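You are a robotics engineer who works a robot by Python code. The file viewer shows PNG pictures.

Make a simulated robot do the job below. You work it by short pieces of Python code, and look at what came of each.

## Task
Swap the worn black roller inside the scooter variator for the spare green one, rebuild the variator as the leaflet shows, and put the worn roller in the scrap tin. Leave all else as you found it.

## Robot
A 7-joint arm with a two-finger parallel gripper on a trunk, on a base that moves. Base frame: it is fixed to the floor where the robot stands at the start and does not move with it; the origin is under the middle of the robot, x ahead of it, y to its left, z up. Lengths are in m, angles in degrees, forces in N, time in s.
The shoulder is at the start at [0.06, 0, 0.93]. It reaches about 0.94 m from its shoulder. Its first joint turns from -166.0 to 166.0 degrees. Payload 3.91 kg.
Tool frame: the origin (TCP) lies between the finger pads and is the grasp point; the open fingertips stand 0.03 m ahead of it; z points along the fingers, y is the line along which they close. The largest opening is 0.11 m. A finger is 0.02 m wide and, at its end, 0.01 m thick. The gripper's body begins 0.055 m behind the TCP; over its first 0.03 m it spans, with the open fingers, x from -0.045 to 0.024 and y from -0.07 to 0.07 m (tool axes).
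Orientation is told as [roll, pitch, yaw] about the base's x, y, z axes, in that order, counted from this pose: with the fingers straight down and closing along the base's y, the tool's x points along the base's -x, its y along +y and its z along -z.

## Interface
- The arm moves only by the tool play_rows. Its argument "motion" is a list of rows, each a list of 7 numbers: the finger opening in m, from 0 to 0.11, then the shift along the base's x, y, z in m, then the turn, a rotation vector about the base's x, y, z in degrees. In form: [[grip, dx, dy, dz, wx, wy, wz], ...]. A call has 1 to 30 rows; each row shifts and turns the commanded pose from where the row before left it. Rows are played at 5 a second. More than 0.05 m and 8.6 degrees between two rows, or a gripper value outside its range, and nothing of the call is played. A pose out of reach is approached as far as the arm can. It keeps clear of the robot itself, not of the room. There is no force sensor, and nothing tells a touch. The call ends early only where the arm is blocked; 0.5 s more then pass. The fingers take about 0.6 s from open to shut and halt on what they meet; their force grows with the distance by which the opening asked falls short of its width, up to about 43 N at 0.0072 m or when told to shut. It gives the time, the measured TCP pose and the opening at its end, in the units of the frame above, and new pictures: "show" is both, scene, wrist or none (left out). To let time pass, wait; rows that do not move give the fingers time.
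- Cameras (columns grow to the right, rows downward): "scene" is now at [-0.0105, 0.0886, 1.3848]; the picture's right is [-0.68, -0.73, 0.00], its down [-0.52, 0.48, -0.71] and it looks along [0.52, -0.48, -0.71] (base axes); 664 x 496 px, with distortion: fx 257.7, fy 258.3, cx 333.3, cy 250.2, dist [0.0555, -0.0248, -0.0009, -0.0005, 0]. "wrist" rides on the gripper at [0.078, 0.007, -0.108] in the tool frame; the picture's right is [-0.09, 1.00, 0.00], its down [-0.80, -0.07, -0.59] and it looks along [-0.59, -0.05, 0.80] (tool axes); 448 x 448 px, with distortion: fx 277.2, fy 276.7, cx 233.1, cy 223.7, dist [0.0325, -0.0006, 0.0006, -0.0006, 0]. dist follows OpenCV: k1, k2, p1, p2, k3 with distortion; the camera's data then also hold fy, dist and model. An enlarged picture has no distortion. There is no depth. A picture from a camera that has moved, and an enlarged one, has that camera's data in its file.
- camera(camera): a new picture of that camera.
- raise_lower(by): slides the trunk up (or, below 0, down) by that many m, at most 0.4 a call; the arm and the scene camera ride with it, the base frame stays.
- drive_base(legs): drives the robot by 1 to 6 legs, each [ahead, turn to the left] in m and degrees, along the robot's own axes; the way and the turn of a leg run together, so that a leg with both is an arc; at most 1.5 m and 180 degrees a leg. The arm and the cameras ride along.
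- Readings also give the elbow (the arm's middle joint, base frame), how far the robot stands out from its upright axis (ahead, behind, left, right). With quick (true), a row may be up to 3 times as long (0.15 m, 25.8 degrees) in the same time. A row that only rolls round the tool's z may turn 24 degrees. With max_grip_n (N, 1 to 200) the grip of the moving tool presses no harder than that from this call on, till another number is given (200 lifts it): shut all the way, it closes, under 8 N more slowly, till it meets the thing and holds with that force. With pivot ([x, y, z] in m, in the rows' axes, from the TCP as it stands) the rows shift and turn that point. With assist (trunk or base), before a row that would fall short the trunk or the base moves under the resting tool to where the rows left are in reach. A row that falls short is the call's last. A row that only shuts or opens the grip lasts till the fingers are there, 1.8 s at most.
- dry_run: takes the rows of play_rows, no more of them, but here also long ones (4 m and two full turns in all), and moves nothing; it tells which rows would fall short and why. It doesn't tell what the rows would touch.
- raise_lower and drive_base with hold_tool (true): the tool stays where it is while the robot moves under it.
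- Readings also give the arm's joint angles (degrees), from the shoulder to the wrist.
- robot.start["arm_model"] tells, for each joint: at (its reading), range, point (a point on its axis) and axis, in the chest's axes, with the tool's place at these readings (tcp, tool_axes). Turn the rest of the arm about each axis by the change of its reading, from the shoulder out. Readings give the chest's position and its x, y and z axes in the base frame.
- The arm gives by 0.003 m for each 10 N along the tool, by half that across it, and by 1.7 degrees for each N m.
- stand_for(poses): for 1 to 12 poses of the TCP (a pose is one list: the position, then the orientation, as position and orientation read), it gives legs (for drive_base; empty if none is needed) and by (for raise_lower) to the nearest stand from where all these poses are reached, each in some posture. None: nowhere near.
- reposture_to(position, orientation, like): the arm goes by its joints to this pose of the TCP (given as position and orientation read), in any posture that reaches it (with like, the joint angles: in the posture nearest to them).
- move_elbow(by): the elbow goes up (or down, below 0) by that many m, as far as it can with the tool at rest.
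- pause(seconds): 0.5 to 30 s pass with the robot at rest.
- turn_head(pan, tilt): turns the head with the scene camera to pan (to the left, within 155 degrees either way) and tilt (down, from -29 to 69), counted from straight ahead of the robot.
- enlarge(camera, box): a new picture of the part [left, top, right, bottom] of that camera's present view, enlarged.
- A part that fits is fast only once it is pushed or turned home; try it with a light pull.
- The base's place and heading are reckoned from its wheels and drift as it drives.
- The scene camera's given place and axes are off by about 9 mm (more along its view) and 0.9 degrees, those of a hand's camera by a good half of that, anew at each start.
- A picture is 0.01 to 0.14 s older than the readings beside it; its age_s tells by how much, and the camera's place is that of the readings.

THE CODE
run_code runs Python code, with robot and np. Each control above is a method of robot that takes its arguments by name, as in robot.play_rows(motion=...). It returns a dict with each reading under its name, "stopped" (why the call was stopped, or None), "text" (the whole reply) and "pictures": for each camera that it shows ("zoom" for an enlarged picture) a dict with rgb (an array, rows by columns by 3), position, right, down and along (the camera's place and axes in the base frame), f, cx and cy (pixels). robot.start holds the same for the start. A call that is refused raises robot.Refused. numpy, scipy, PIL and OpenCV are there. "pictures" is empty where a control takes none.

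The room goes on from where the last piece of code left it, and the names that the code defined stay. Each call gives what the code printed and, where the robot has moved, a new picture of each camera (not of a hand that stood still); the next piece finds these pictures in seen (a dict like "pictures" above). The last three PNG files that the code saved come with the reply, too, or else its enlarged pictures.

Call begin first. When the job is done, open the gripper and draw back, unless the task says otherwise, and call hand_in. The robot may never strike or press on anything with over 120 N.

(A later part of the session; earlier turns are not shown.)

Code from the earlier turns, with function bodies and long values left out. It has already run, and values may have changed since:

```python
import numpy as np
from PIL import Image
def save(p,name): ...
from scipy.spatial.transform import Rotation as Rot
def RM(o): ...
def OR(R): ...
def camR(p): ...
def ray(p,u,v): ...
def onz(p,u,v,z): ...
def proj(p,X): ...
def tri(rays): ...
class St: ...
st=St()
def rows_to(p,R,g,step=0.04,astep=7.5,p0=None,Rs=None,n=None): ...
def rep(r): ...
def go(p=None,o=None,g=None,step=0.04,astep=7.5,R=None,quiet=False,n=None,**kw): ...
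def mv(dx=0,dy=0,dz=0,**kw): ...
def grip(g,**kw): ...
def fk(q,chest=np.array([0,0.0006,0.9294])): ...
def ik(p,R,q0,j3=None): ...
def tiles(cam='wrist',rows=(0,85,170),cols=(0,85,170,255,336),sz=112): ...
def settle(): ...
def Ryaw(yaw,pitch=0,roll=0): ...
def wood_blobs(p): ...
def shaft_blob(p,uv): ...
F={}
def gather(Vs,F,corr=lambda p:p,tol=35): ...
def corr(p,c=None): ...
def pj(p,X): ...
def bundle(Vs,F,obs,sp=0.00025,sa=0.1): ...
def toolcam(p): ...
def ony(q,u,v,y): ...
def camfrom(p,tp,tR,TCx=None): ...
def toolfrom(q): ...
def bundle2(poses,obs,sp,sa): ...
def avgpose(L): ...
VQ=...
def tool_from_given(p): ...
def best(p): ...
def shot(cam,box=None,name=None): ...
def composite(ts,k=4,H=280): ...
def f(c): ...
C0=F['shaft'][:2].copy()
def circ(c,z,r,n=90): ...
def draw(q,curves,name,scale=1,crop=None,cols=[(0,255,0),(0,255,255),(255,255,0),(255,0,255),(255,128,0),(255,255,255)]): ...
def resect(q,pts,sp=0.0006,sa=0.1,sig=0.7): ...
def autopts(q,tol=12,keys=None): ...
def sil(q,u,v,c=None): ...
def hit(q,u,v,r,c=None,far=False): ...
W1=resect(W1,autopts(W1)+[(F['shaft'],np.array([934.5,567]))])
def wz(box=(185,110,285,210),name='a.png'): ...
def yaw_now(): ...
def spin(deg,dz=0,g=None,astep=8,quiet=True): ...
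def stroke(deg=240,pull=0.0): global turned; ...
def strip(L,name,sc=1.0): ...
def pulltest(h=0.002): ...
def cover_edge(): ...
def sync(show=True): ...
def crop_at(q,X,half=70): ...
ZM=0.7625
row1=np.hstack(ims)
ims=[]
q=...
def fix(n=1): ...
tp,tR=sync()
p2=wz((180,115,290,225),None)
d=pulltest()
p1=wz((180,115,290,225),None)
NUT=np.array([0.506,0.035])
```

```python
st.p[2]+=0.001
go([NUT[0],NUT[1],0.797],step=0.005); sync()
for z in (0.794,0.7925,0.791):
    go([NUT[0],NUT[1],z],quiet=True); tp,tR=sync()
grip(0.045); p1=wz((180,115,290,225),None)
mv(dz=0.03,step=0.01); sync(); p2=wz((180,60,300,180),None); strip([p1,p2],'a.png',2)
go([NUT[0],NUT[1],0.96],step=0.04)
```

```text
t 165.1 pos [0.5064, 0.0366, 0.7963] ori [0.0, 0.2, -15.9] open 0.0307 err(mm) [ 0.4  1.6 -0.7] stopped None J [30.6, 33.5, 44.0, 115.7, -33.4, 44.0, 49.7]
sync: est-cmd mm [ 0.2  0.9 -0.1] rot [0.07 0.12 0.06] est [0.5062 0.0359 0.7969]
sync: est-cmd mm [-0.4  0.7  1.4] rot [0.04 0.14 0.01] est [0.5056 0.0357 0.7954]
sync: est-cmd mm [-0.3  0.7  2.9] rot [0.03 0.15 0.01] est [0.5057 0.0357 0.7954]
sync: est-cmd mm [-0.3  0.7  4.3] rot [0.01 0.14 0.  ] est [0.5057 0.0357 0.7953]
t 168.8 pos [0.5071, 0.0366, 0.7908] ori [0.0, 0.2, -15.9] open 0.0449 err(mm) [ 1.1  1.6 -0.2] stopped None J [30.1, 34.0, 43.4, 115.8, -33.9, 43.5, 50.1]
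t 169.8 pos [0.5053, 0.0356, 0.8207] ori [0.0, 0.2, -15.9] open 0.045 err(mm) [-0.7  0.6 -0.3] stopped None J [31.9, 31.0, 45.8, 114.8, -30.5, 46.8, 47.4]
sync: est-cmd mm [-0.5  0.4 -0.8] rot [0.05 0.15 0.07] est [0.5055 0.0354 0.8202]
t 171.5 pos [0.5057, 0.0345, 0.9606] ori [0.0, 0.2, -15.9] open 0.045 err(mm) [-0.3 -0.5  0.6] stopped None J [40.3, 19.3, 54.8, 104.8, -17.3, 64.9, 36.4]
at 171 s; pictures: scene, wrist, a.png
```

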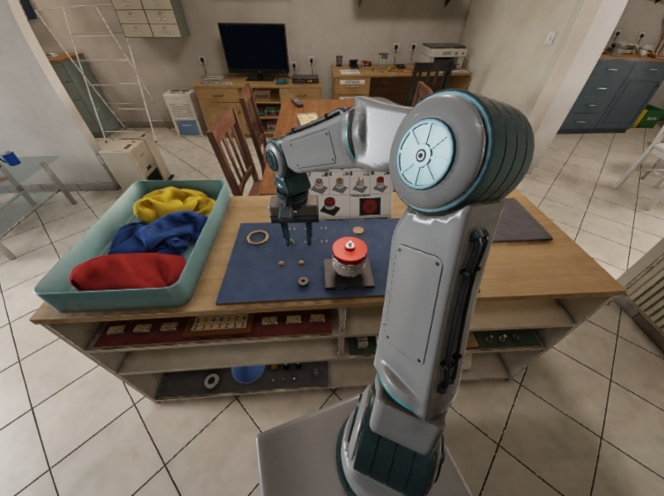

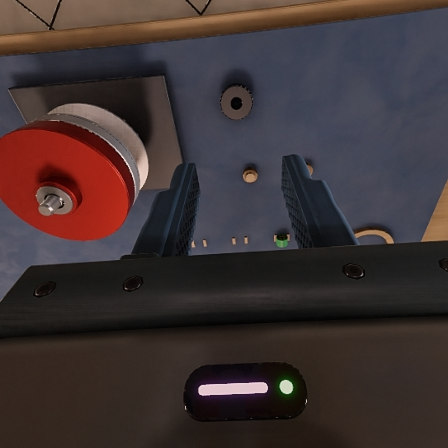

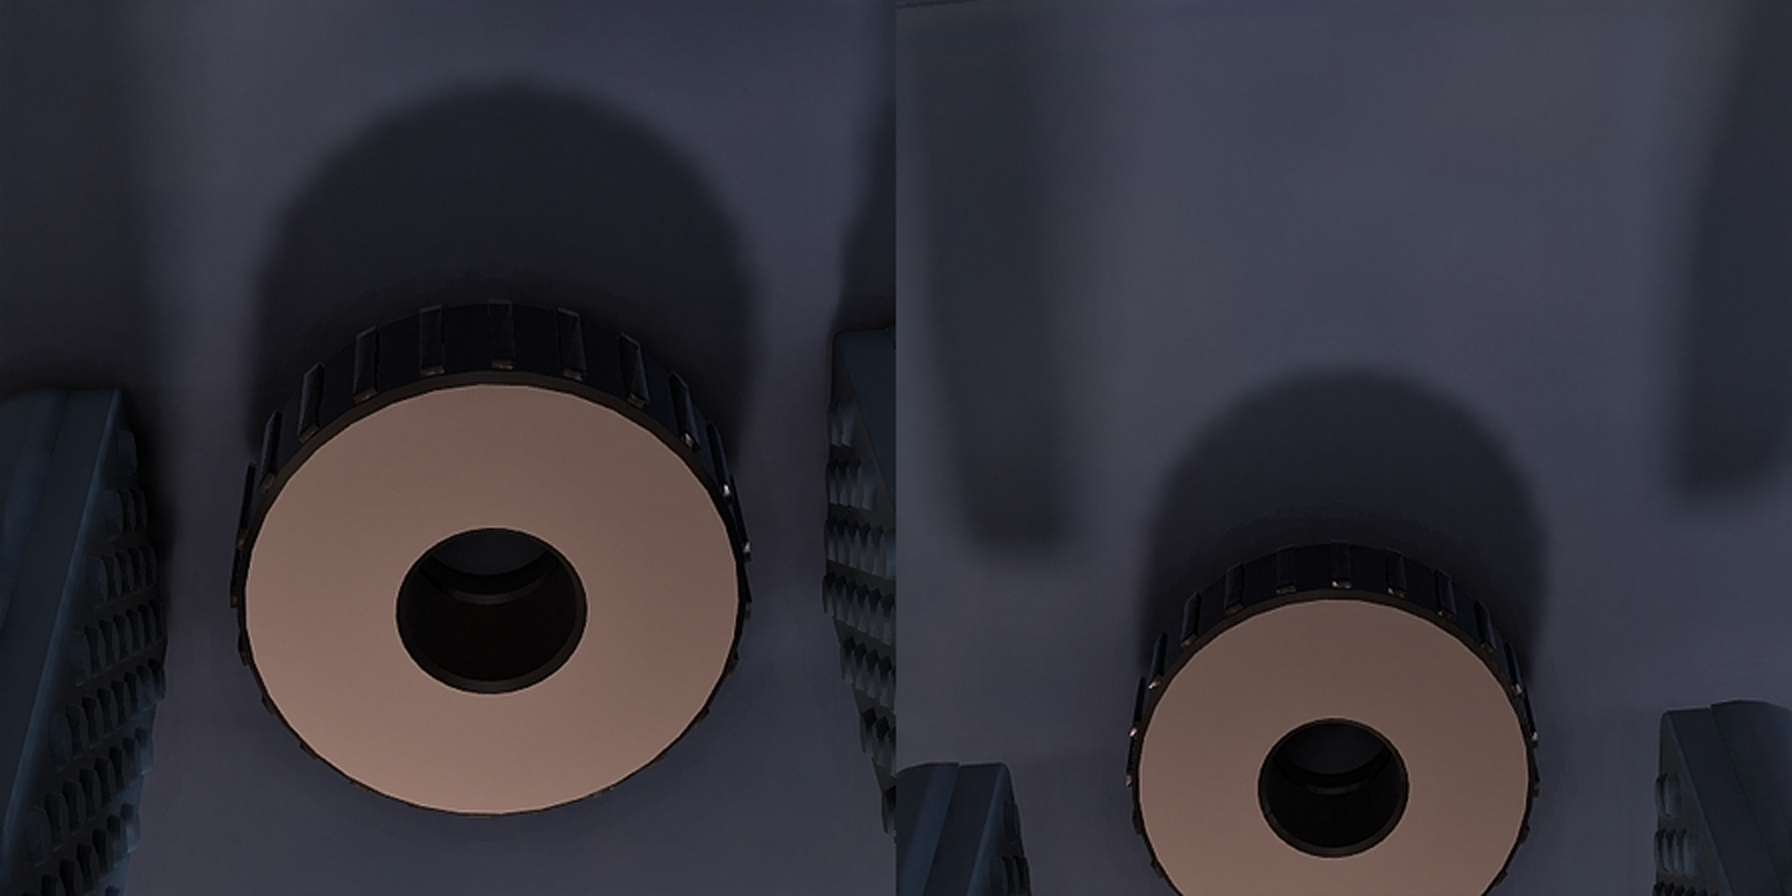

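```python
go([C0[0],C0[1],0.96],g=0.048); go([C0[0],C0[1],0.925],step=0.01); tp,tR=sync()
p=wz((175,95,305,225),None)
draw(p,[circ(C0,0.9032,0.00385,30),circ(C0,0.8915,0.0122,60),circ(C0,0.889,0.0142,60),circ(C0,0.878,0.015,60)],'a.png',2.5)
shot('scene',[325,222,375,260],'b.png');
```

```text
t 172.7 pos [0.4998, -0.1095, 0.9584] ori [0.1, 0.3, -15.9] open 0.0478 err(mm) [ 2.3 -1.3 -1.6] stopped None J [56.0, 19.4, 51.6, 104.0, -16.5, 64.7, 17.2]
t 173.9 pos [0.5001, -0.1094, 0.9258] ori [0.0, 0.2, -15.9] open 0.0478 err(mm) [ 2.6 -1.2  0.8] stopped None J [55.4, 21.9, 51.4, 107.0, -19.6, 60.5, 20.0]
sync: est-cmd mm [ 2.5 -0.5  0. ] rot [0.05 0.17 0.05] est [ 0.5    -0.1087  0.925 ]
at 174 s; pictures: scene, wrist, a.png, b.png
```

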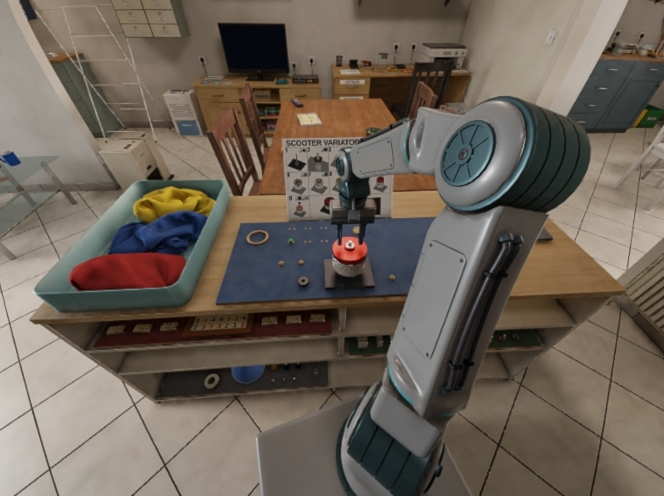

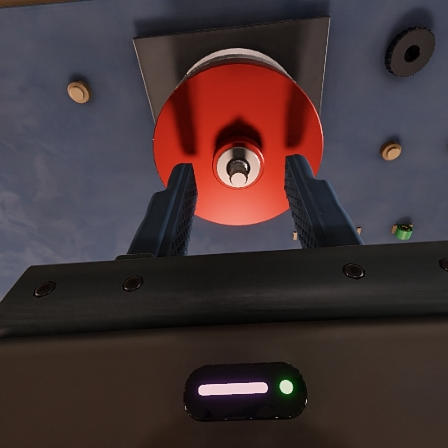

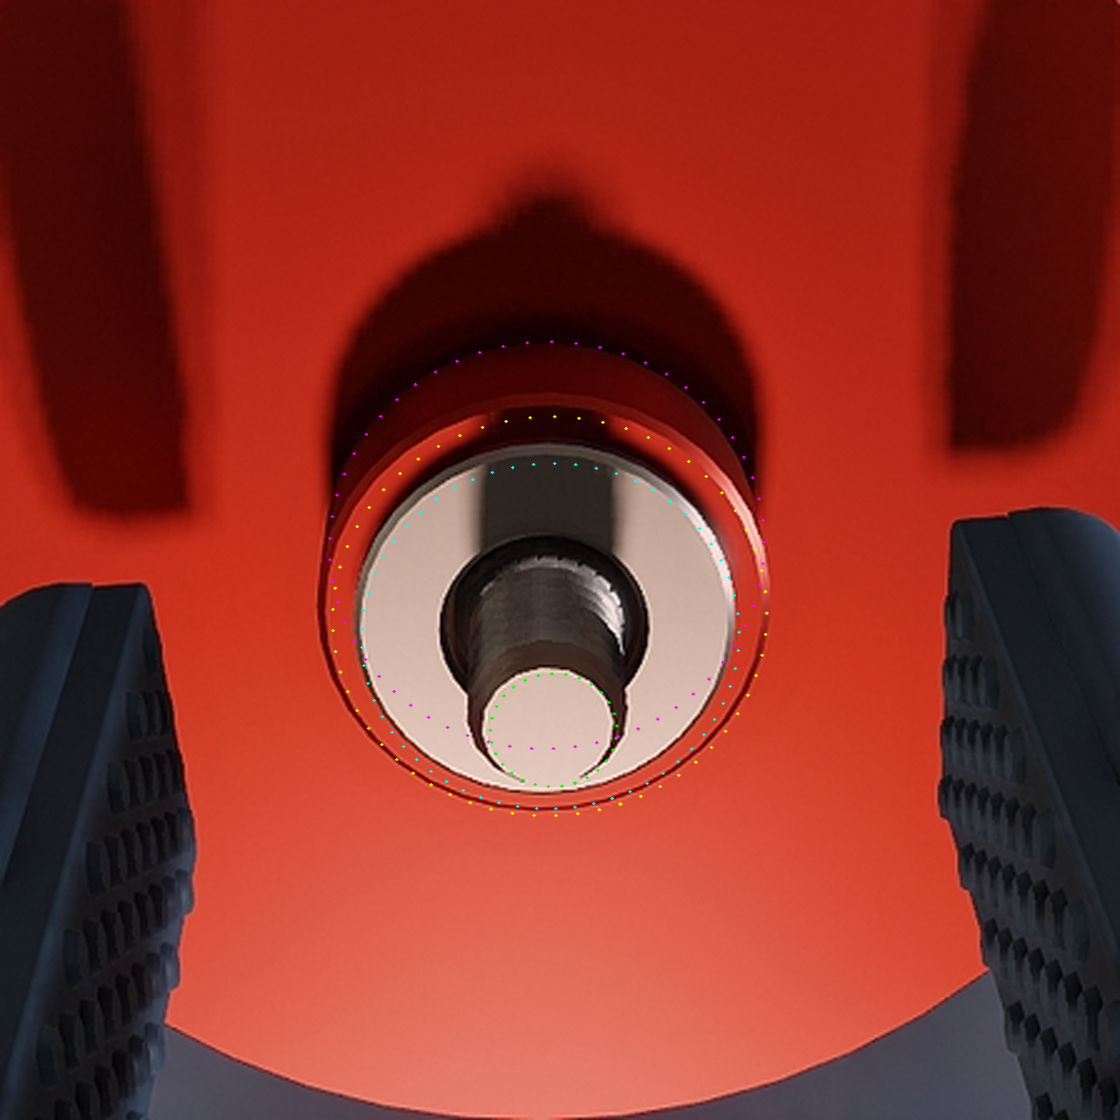

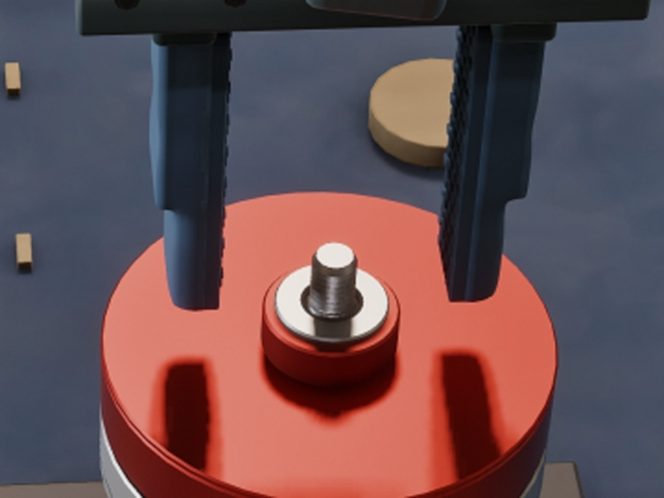

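```python
def tcp_by(p,uv,X,z):
    # TCP place from a known point X seen at uv, given the TCP height z
    q=camfrom(p,np.array([0,0,z]),p['bR']); Y=onz(q,*uv,X[2]); return np.r_[X[:2]-Y[:2],z]
t=tcp_by(p,(218.9,290.5),F['shaft'],0.925); print(t)
st.p=t.copy(); st.R=0 or Rot.from_rotvec([0.04,0.14,0.04],degrees=True).as_matrix()@st.R
go([C0[0],C0[1],0.9095],[0,0,-16],step=0.005); sync(); p0=wz((175,95,305,225),None)
grip(0.0,max_grip_n=30); sync()
p1=wz((175,95,305,225),None); strip([p0,p1],'a.png',2)
ref=shot('scene',[320,222,380,282],'b.png');
```

```text
[ 0.4995 -0.1083  0.925 ]
t 175.4 pos [0.4956, -0.1081, 0.9081] ori [0.0, 0.3, -15.9] open 0.0478 err(mm) [-1.9  0.1 -1.4] stopped None J [54.7, 22.8, 50.5, 109.0, -20.6, 58.0, 20.8]
sync: est-cmd mm [-1.2 -0.4 -0.2] rot [0.03 0.12 0.05] est [ 0.4963 -0.1085  0.9093]
t 176.9 pos [0.4958, -0.1083, 0.9084] ori [0.0, 0.2, -15.9] open 0.0292 err(mm) [-1.7 -0.1 -1.1] stopped None J [54.7, 22.8, 50.5, 108.9, -20.6, 58.0, 20.8]
sync: est-cmd mm [-1.1 -0.4 -0.3] rot [0.02 0.12 0.05] est [ 0.4964 -0.1085  0.9092]
at 177 s; pictures: scene, wrist, a.png, b.png
```

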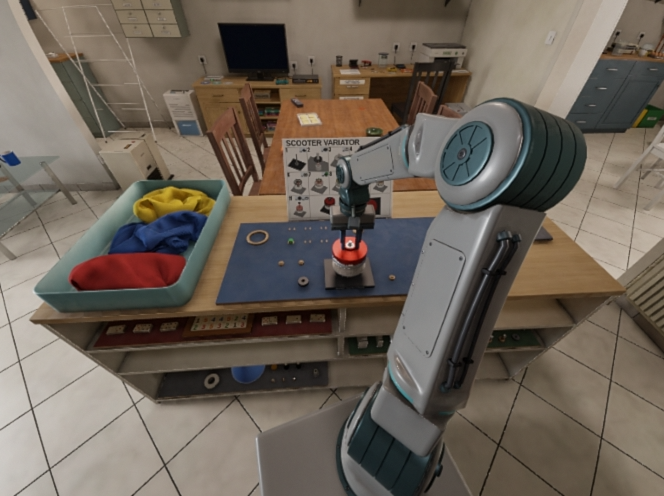

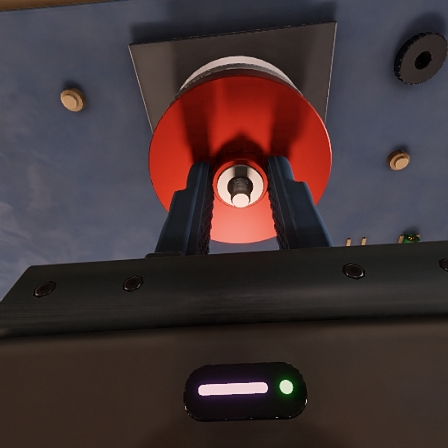

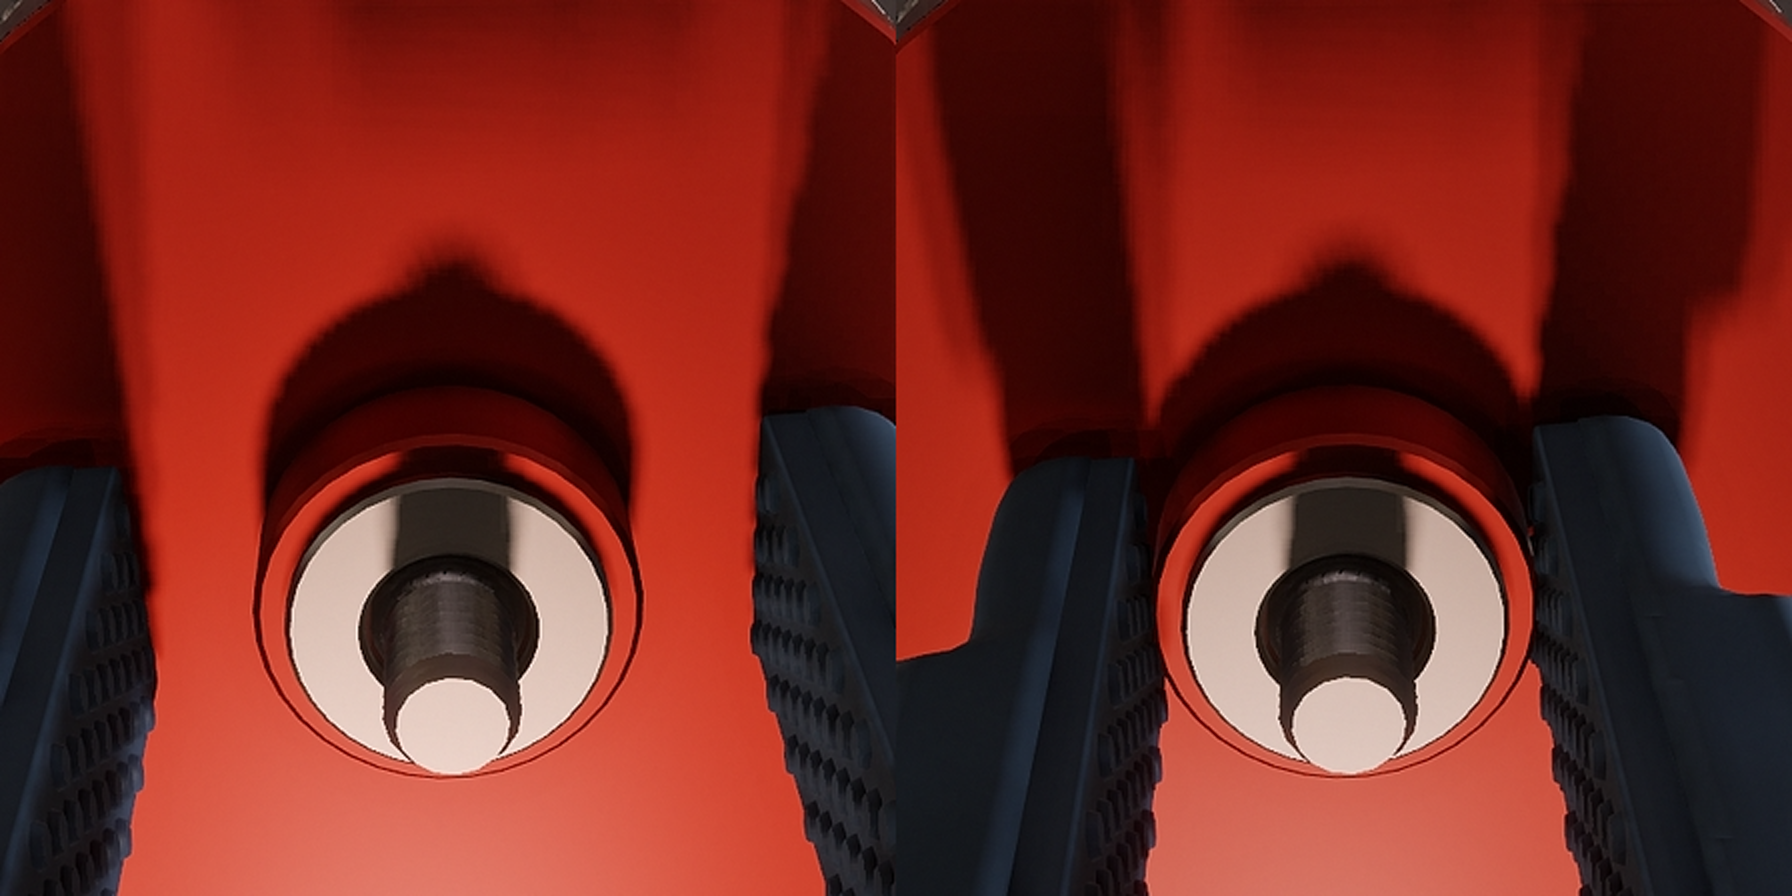

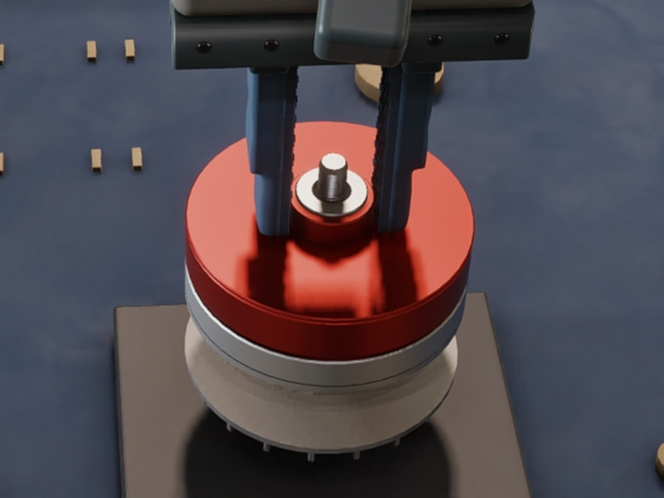

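```python
COVREF=p1; COVgrip=(st.p.copy(),st.R.copy())
mv(dz=0.005,step=0.0015); sync()
p2=wz((175,95,305,225),None); strip([p1,p2],'a.png',2)
now=shot('scene',[320,222,380,282]); strip([ref,now],'b.png',1.3)
```

```text
t 178.4 pos [0.4957, -0.1086, 0.9142] ori [0.0, 0.2, -15.9] open 0.0291 err(mm) [-1.8 -0.4 -0.3] stopped None J [55.1, 22.2, 50.7, 108.7, -20.0, 58.5, 20.2]
sync: est-cmd mm [-1.6  0.   0.1] rot [0.05 0.11 0.03] est [ 0.4959 -0.1081  0.9146]
at 179 s; pictures: scene, wrist, a.png, b.png
```

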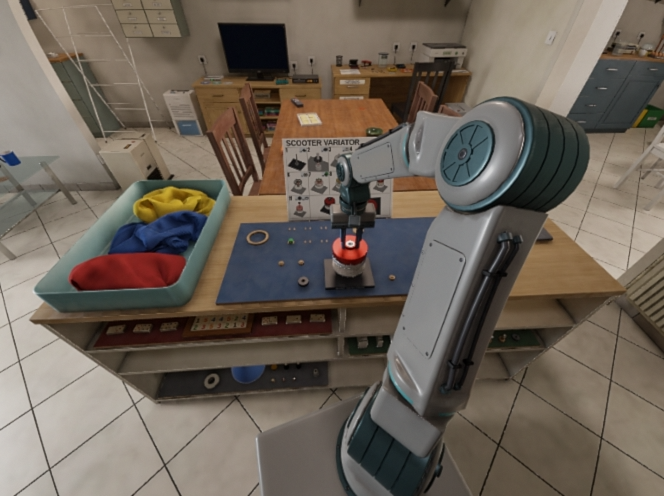

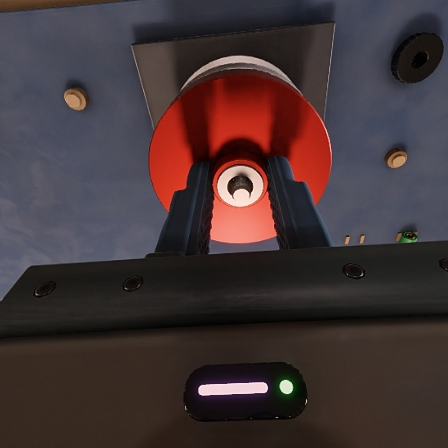

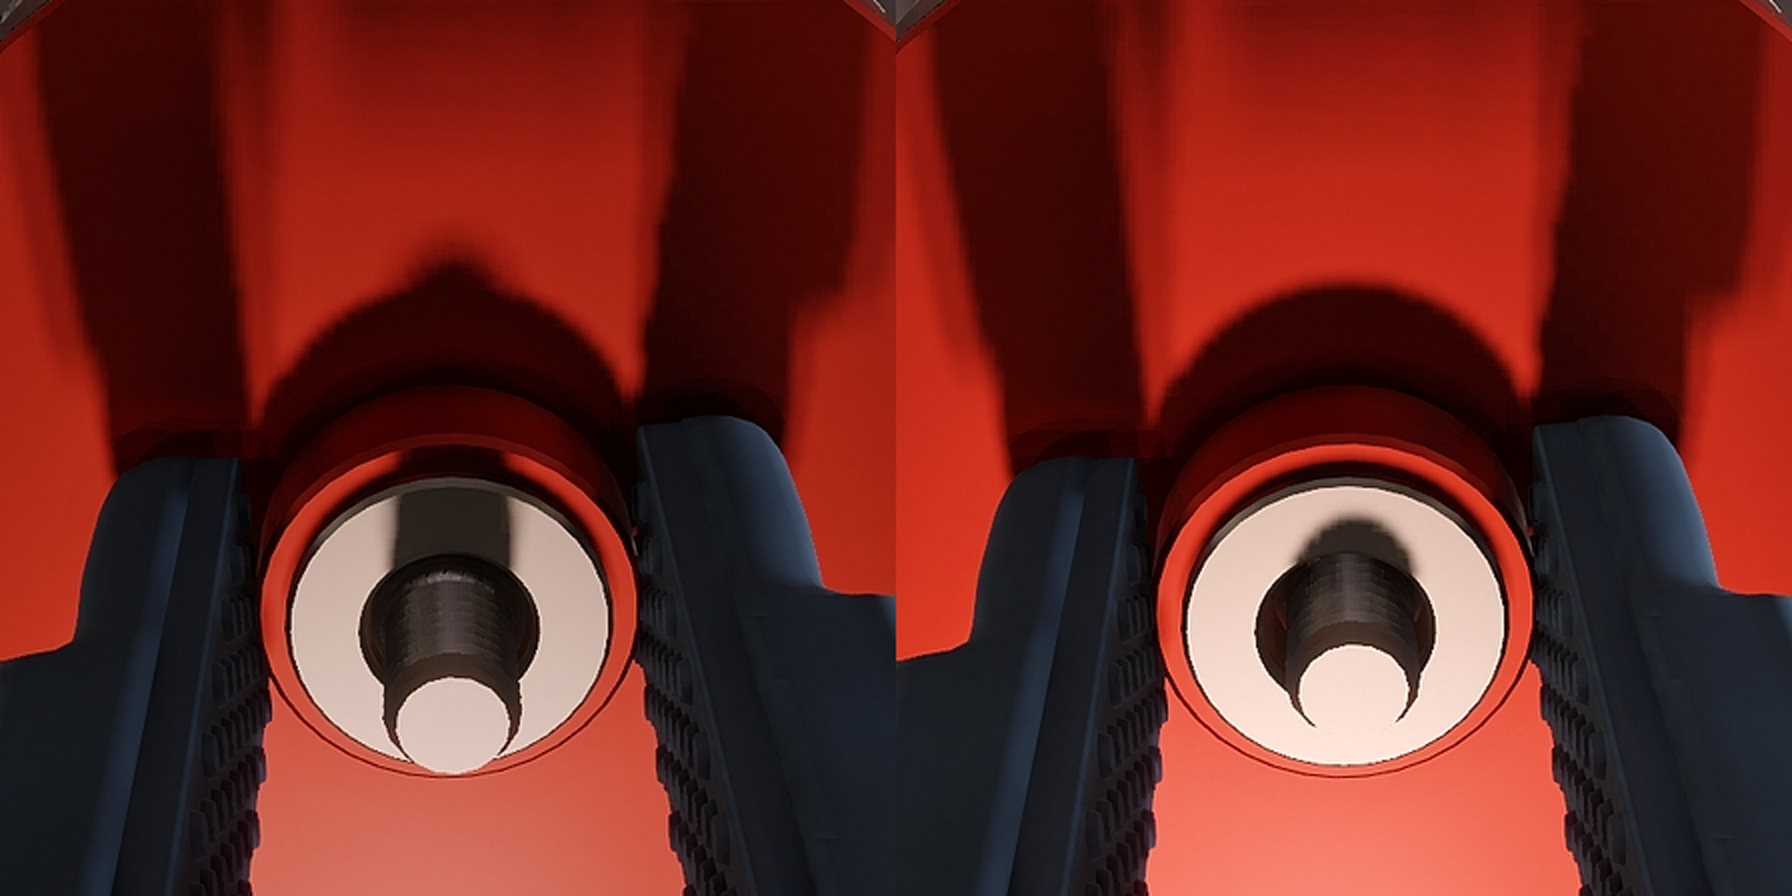

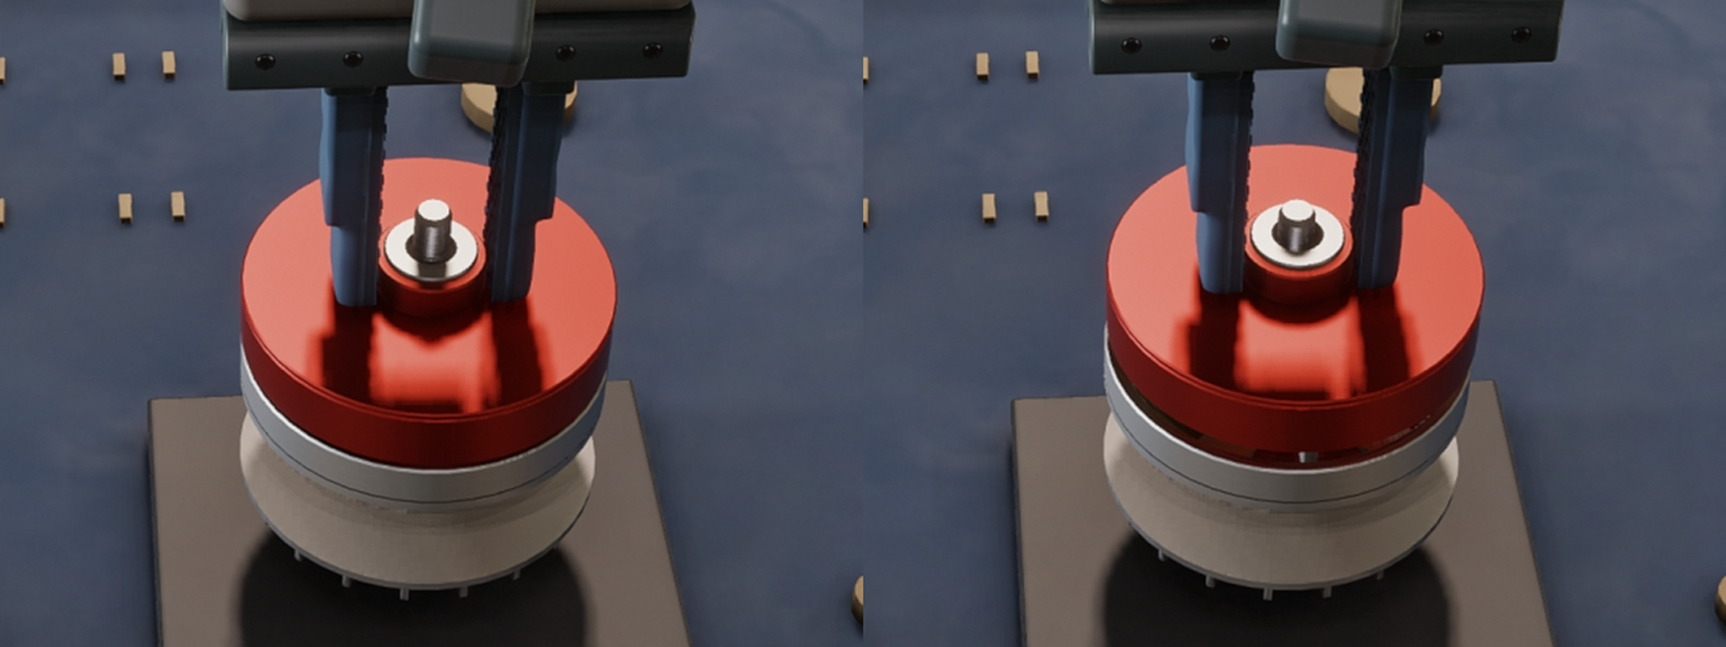

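```python
mv(dz=0.010,step=0.002); sync(); CV15=wz((175,95,305,225),None)
mv(dz=0.015,step=0.003); sync(); CV30=wz((175,95,305,225),None)
mv(dz=0.035,step=0.005); sync(); CV65=wz((175,95,305,225),None)
strip([CV15,CV30,CV65],'a.png',1.4)
now=shot('scene',[320,215,380,275],'b.png')
```

```text
t 180.2 pos [0.4956, -0.1092, 0.9265] ori [0.0, 0.3, -15.9] open 0.0291 err(mm) [-1.9 -1.   2. ] stopped None J [55.6, 21.3, 51.1, 107.7, -19.0, 60.1, 19.3]
sync: est-cmd mm [-1.7 -1.   1.1] rot [0.08 0.13 0.04] est [ 0.4958 -0.1091  0.9256]
t 182.1 pos [0.4953, -0.1106, 0.9399] ori [0.0, 0.2, -15.9] open 0.0291 err(mm) [-2.2 -2.4  0.4] stopped None J [56.1, 20.2, 51.5, 106.3, -17.7, 62.1, 18.2]
sync: est-cmd mm [-2.  -1.2 -0.1] rot [0.05 0.15 0.06] est [ 0.4955 -0.1094  0.9394]
t 184.4 pos [0.4968, -0.1086, 0.9762] ori [0.0, 0.2, -15.9] open 0.0291 err(mm) [-0.7 -0.4  1.7] stopped None J [56.8, 17.8, 52.1, 102.6, -15.2, 67.1, 16.0]
sync: est-cmd mm [-0.4 -0.3  1. ] rot [0.09 0.13 0.05] est [ 0.4971 -0.1085  0.9755]
at 185 s; pictures: scene, wrist, a.png, b.png
```

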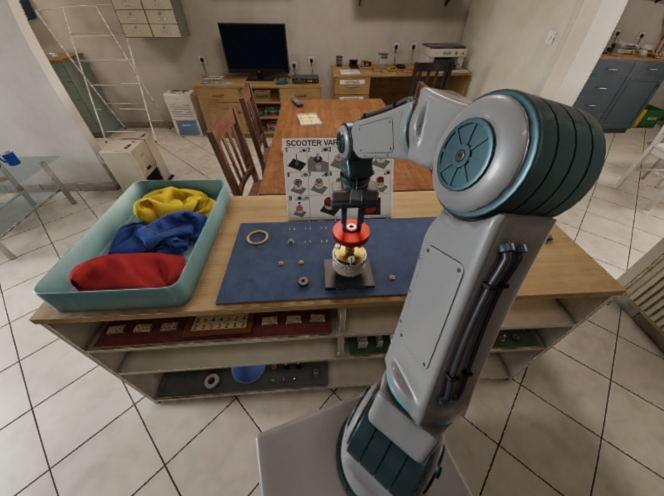

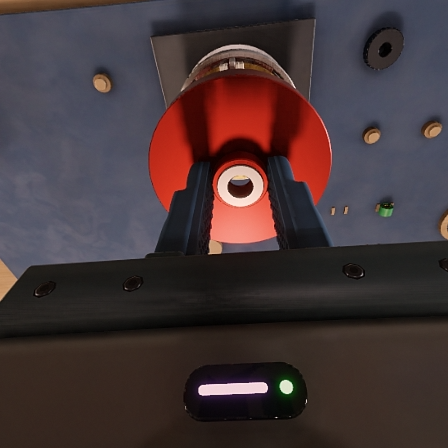

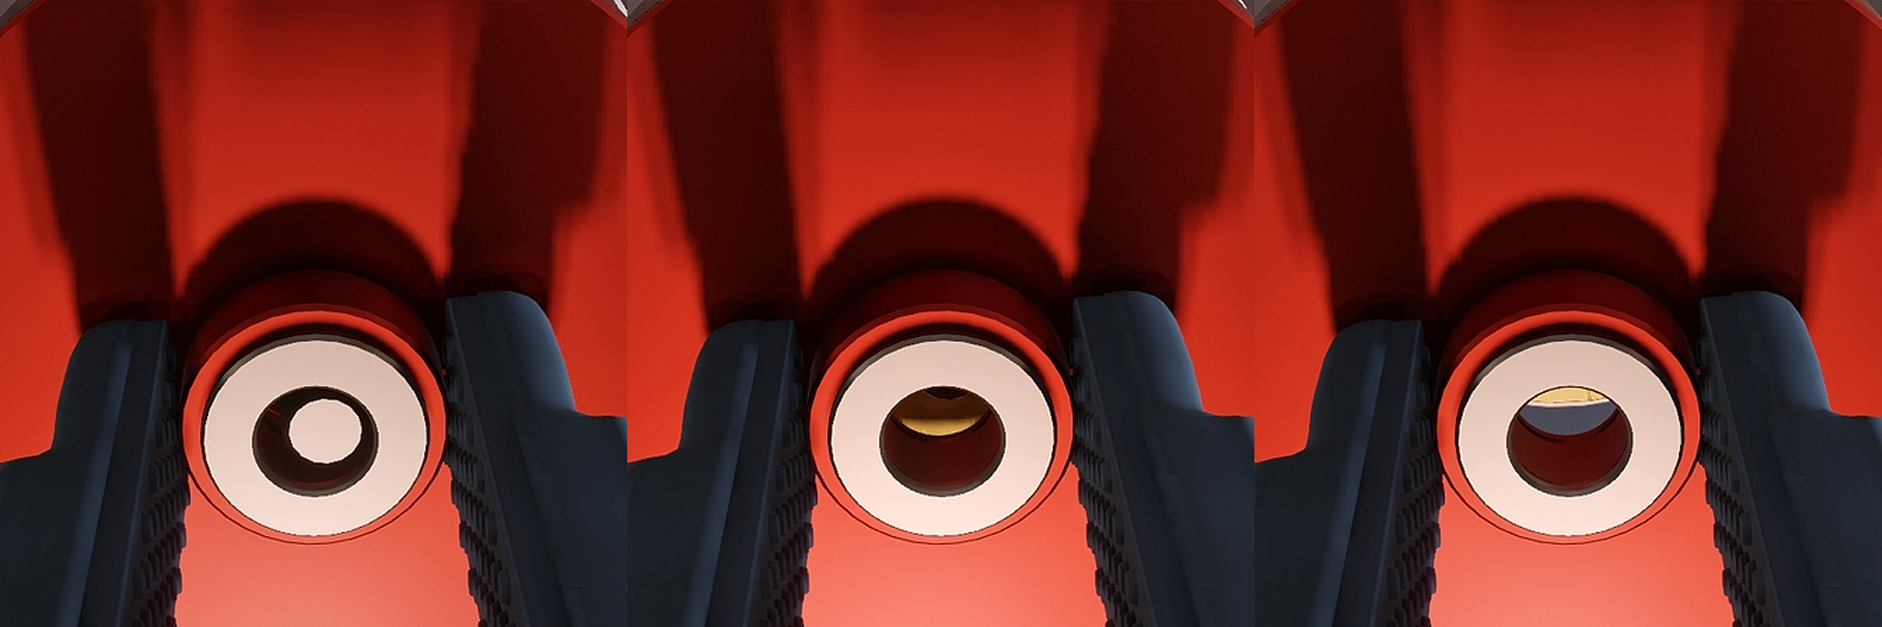

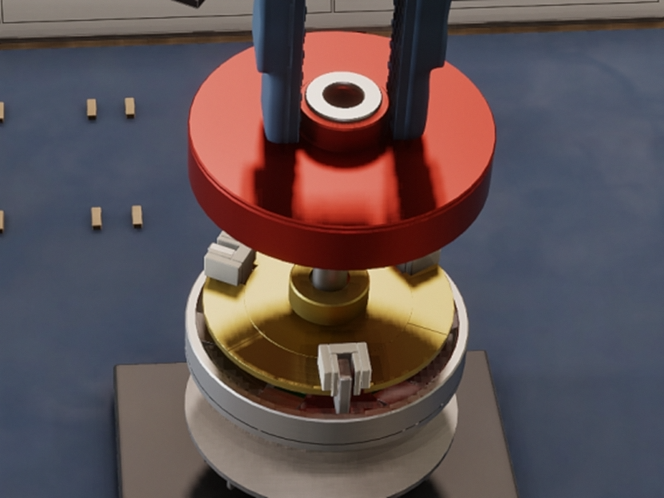

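```python
def smooth(p,o=None,vmax=0.015,R=None,quiet=False,amax=6):
    p=np.array(p,float); R=(st.R if o is None else RM(o)) if R is None else R
    d=p-st.p; w=Rot.from_matrix(R@st.R.T).as_rotvec(degrees=True)
    n=max(3,int(np.ceil(1.6*np.linalg.norm(d)/vmax)),int(np.ceil(1.6*np.linalg.norm(w)/amax)))
    s=np.diff(0.5-0.5*np.cos(np.linspace(0,np.pi,n+1)))
    rows=[[float(st.g)]+list(map(float,d*k))+list(map(float,w*k)) for k in s]
    while rows:
        r=robot.play_rows(motion=rows[:30]); rows=rows[30:]
        if r['stopped'] or 'out of reach' in r['text']:
            print('STOP',r['text']); st.p=np.array(r['position']); st.R=RM(r['orientation']); st.r=r; raise RuntimeError('stopped')
    st.p=p; st.R=R; st.r=r
    if not quiet: rep(r)
COV=np.array([0.507,-0.307])
smooth([COV[0],COV[1],0.9745]); smooth([COV[0],COV[1],0.822]); sync()
p=wz((175,95,305,225),None); strip([CV65,p],'a.png',1.5)
```

```text
t 189.5 pos [0.5058, -0.3084, 0.9736] ori [0.0, 0.2, -15.9] open 0.0291 err(mm) [-1.2 -1.4 -0.9] stopped None J [64.7, 31.8, 45.4, 83.2, -22.9, 74.6, -1.6]
t 193.2 pos [0.5059, -0.308, 0.8209] ori [0.0, 0.2, -15.9] open 0.0291 err(mm) [-1.1 -1.  -1.1] stopped None J [62.4, 41.0, 40.3, 94.8, -30.9, 56.0, 4.9]
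sync: est-cmd mm [-1.1 -0.8 -0.3] rot [0.01 0.17 0.05] est [ 0.5059 -0.3078  0.8217]
at 194 s; pictures: scene, wrist, a.png
```

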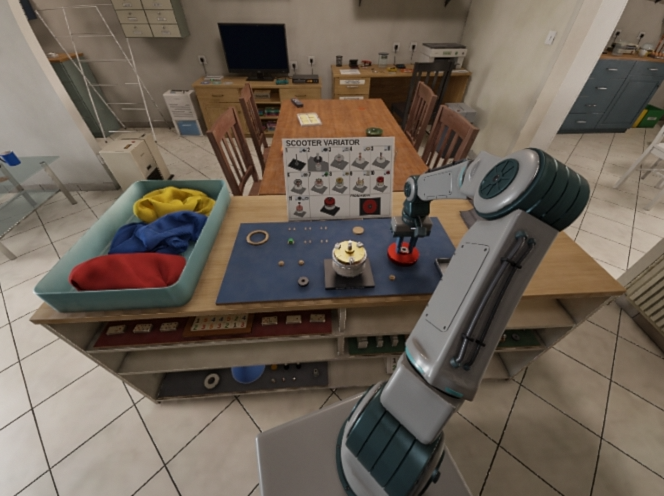

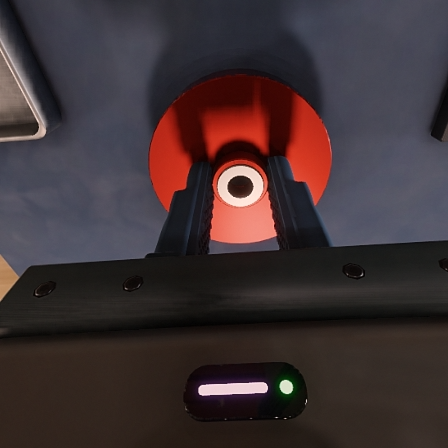

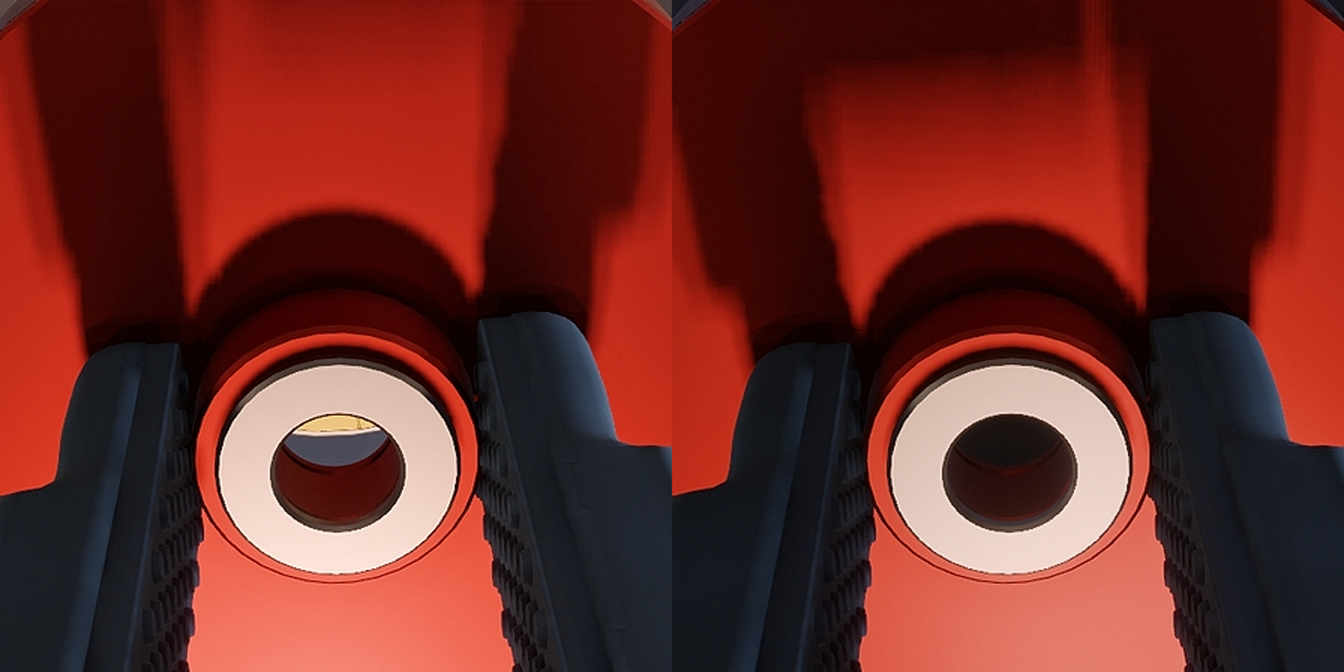

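```python
def touchdown(zmin,step=0.0015,verbose=True):
    prev=sync(False)[0]
    while st.p[2]-step>=zmin-1e-9:
        mv(dz=-step,quiet=True); tp,_=sync(False); d=(tp-prev)*1000
        if verbose: print('cmd %.4f est %.4f d'%(st.p[2],tp[2]),d.round(2),'open',st.r['opening'])
        if np.linalg.norm(d)<0.3: return tp
        prev=tp
    return None
go([COV[0],COV[1],0.815],step=0.003)
tp=touchdown(0.803); print(tp)
```

```text
t 194.7 pos [0.5046, -0.3086, 0.8154] ori [0.0, 0.2, -15.9] open 0.0291 err(mm) [-2.4 -1.6  0.4] stopped None J [62.1, 41.6, 39.9, 95.0, -31.2, 55.2, 5.0]
cmd 0.8135 est 0.8136 d [ 0.61  0.5  -1.94] open 0.0291
cmd 0.8120 est 0.8122 d [-0.72  0.52 -1.42] open 0.0291
cmd 0.8105 est 0.8121 d [ 0.02 -0.01 -0.14] open 0.0291
[ 0.5049 -0.3073  0.8121]
at 198 s; pictures: scene, wrist, 508_zoom.png, 511_zoom.png, 514_zoom.png
```

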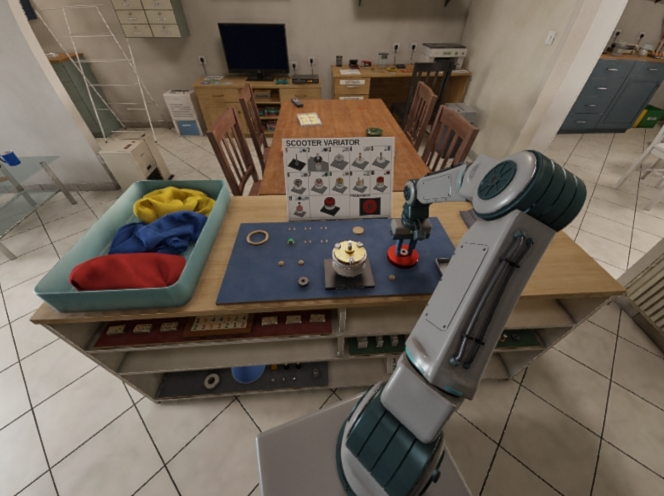

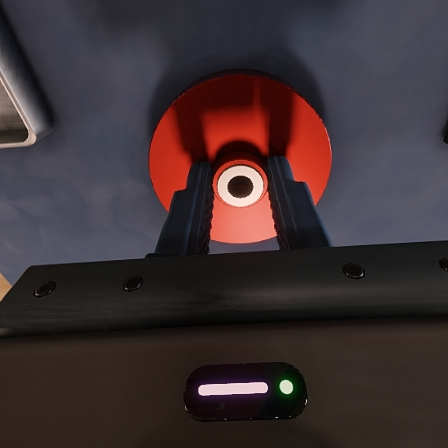

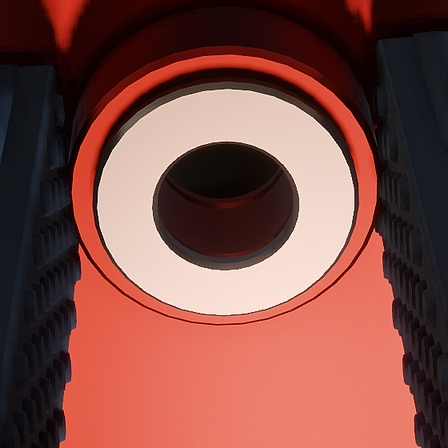

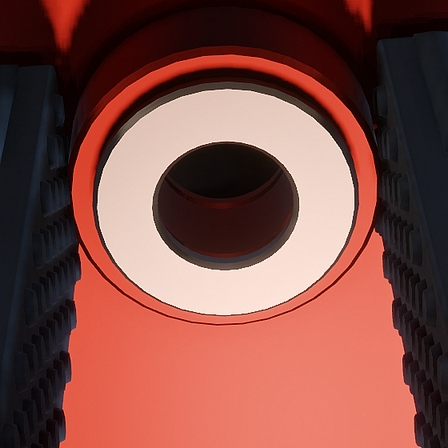

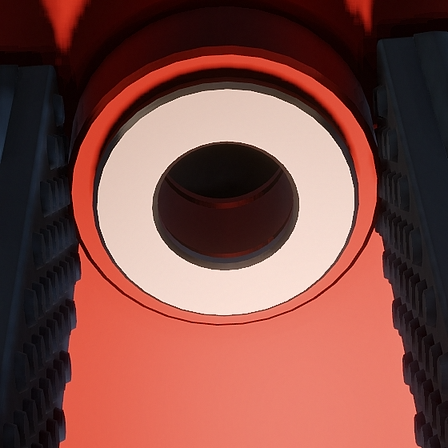

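```python
mv(dz=0.001,quiet=True); grip(0.045); tp,_=sync(); COVP=tp.copy(); p1=wz((175,95,305,225),None)
mv(dz=0.03,step=0.008); p2=wz((175,65,305,195),None); strip([p1,p2],'b.png',1.5)
go([COV[0],COV[1],0.97],g=0.11); go([C0[0]+0.03,C0[1]-0.008,0.96]); sync()
A1=best(composite(tiles(rows=(0,85,170),cols=(85,170,255)))); save(dict(rgb=A1['rgb'][0:900,400:1450]),'a.png')
shot('scene',[323,232,377,272],'c.png');
```

```text
t 199.0 pos [0.5044, -0.3079, 0.8116] ori [0.0, 0.2, -15.9] open 0.0447 err(mm) [-2.6 -0.9  0.1] stopped None J [62.0, 41.8, 39.6, 95.3, -31.4, 54.6, 5.2]
sync: est-cmd mm [-2.2 -0.6 -0. ] rot [0.08 0.14 0.07] est [ 0.5048 -0.3076  0.8115]
t 200.8 pos [0.5058, -0.3072, 0.8412] ori [0.0, 0.2, -15.9] open 0.0447 err(mm) [-1.2 -0.2 -0.3] stopped None J [63.4, 39.8, 41.9, 94.0, -30.2, 58.2, 4.3]
t 202.1 pos [0.5042, -0.3057, 0.9702] ori [0.1, 0.2, -15.9] open 0.1099 err(mm) [-2.8  1.3  0.2] stopped None J [65.3, 32.0, 46.3, 84.0, -23.4, 74.0, -0.9]
t 203.6 pos [0.5251, -0.1153, 0.9606] ori [-0.1, 0.1, -15.9] open 0.1099 err(mm) [-2.4  0.9  0.6] stopped None J [53.0, 23.8, 51.0, 98.4, -20.0, 67.4, 19.5]
sync: est-cmd mm [-1.7  0.4  0.6] rot [0.02 0.06 0.04] est [ 0.5257 -0.1157  0.9606]
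at 204 s; pictures: scene, wrist, b.png, a.png, c.png
```

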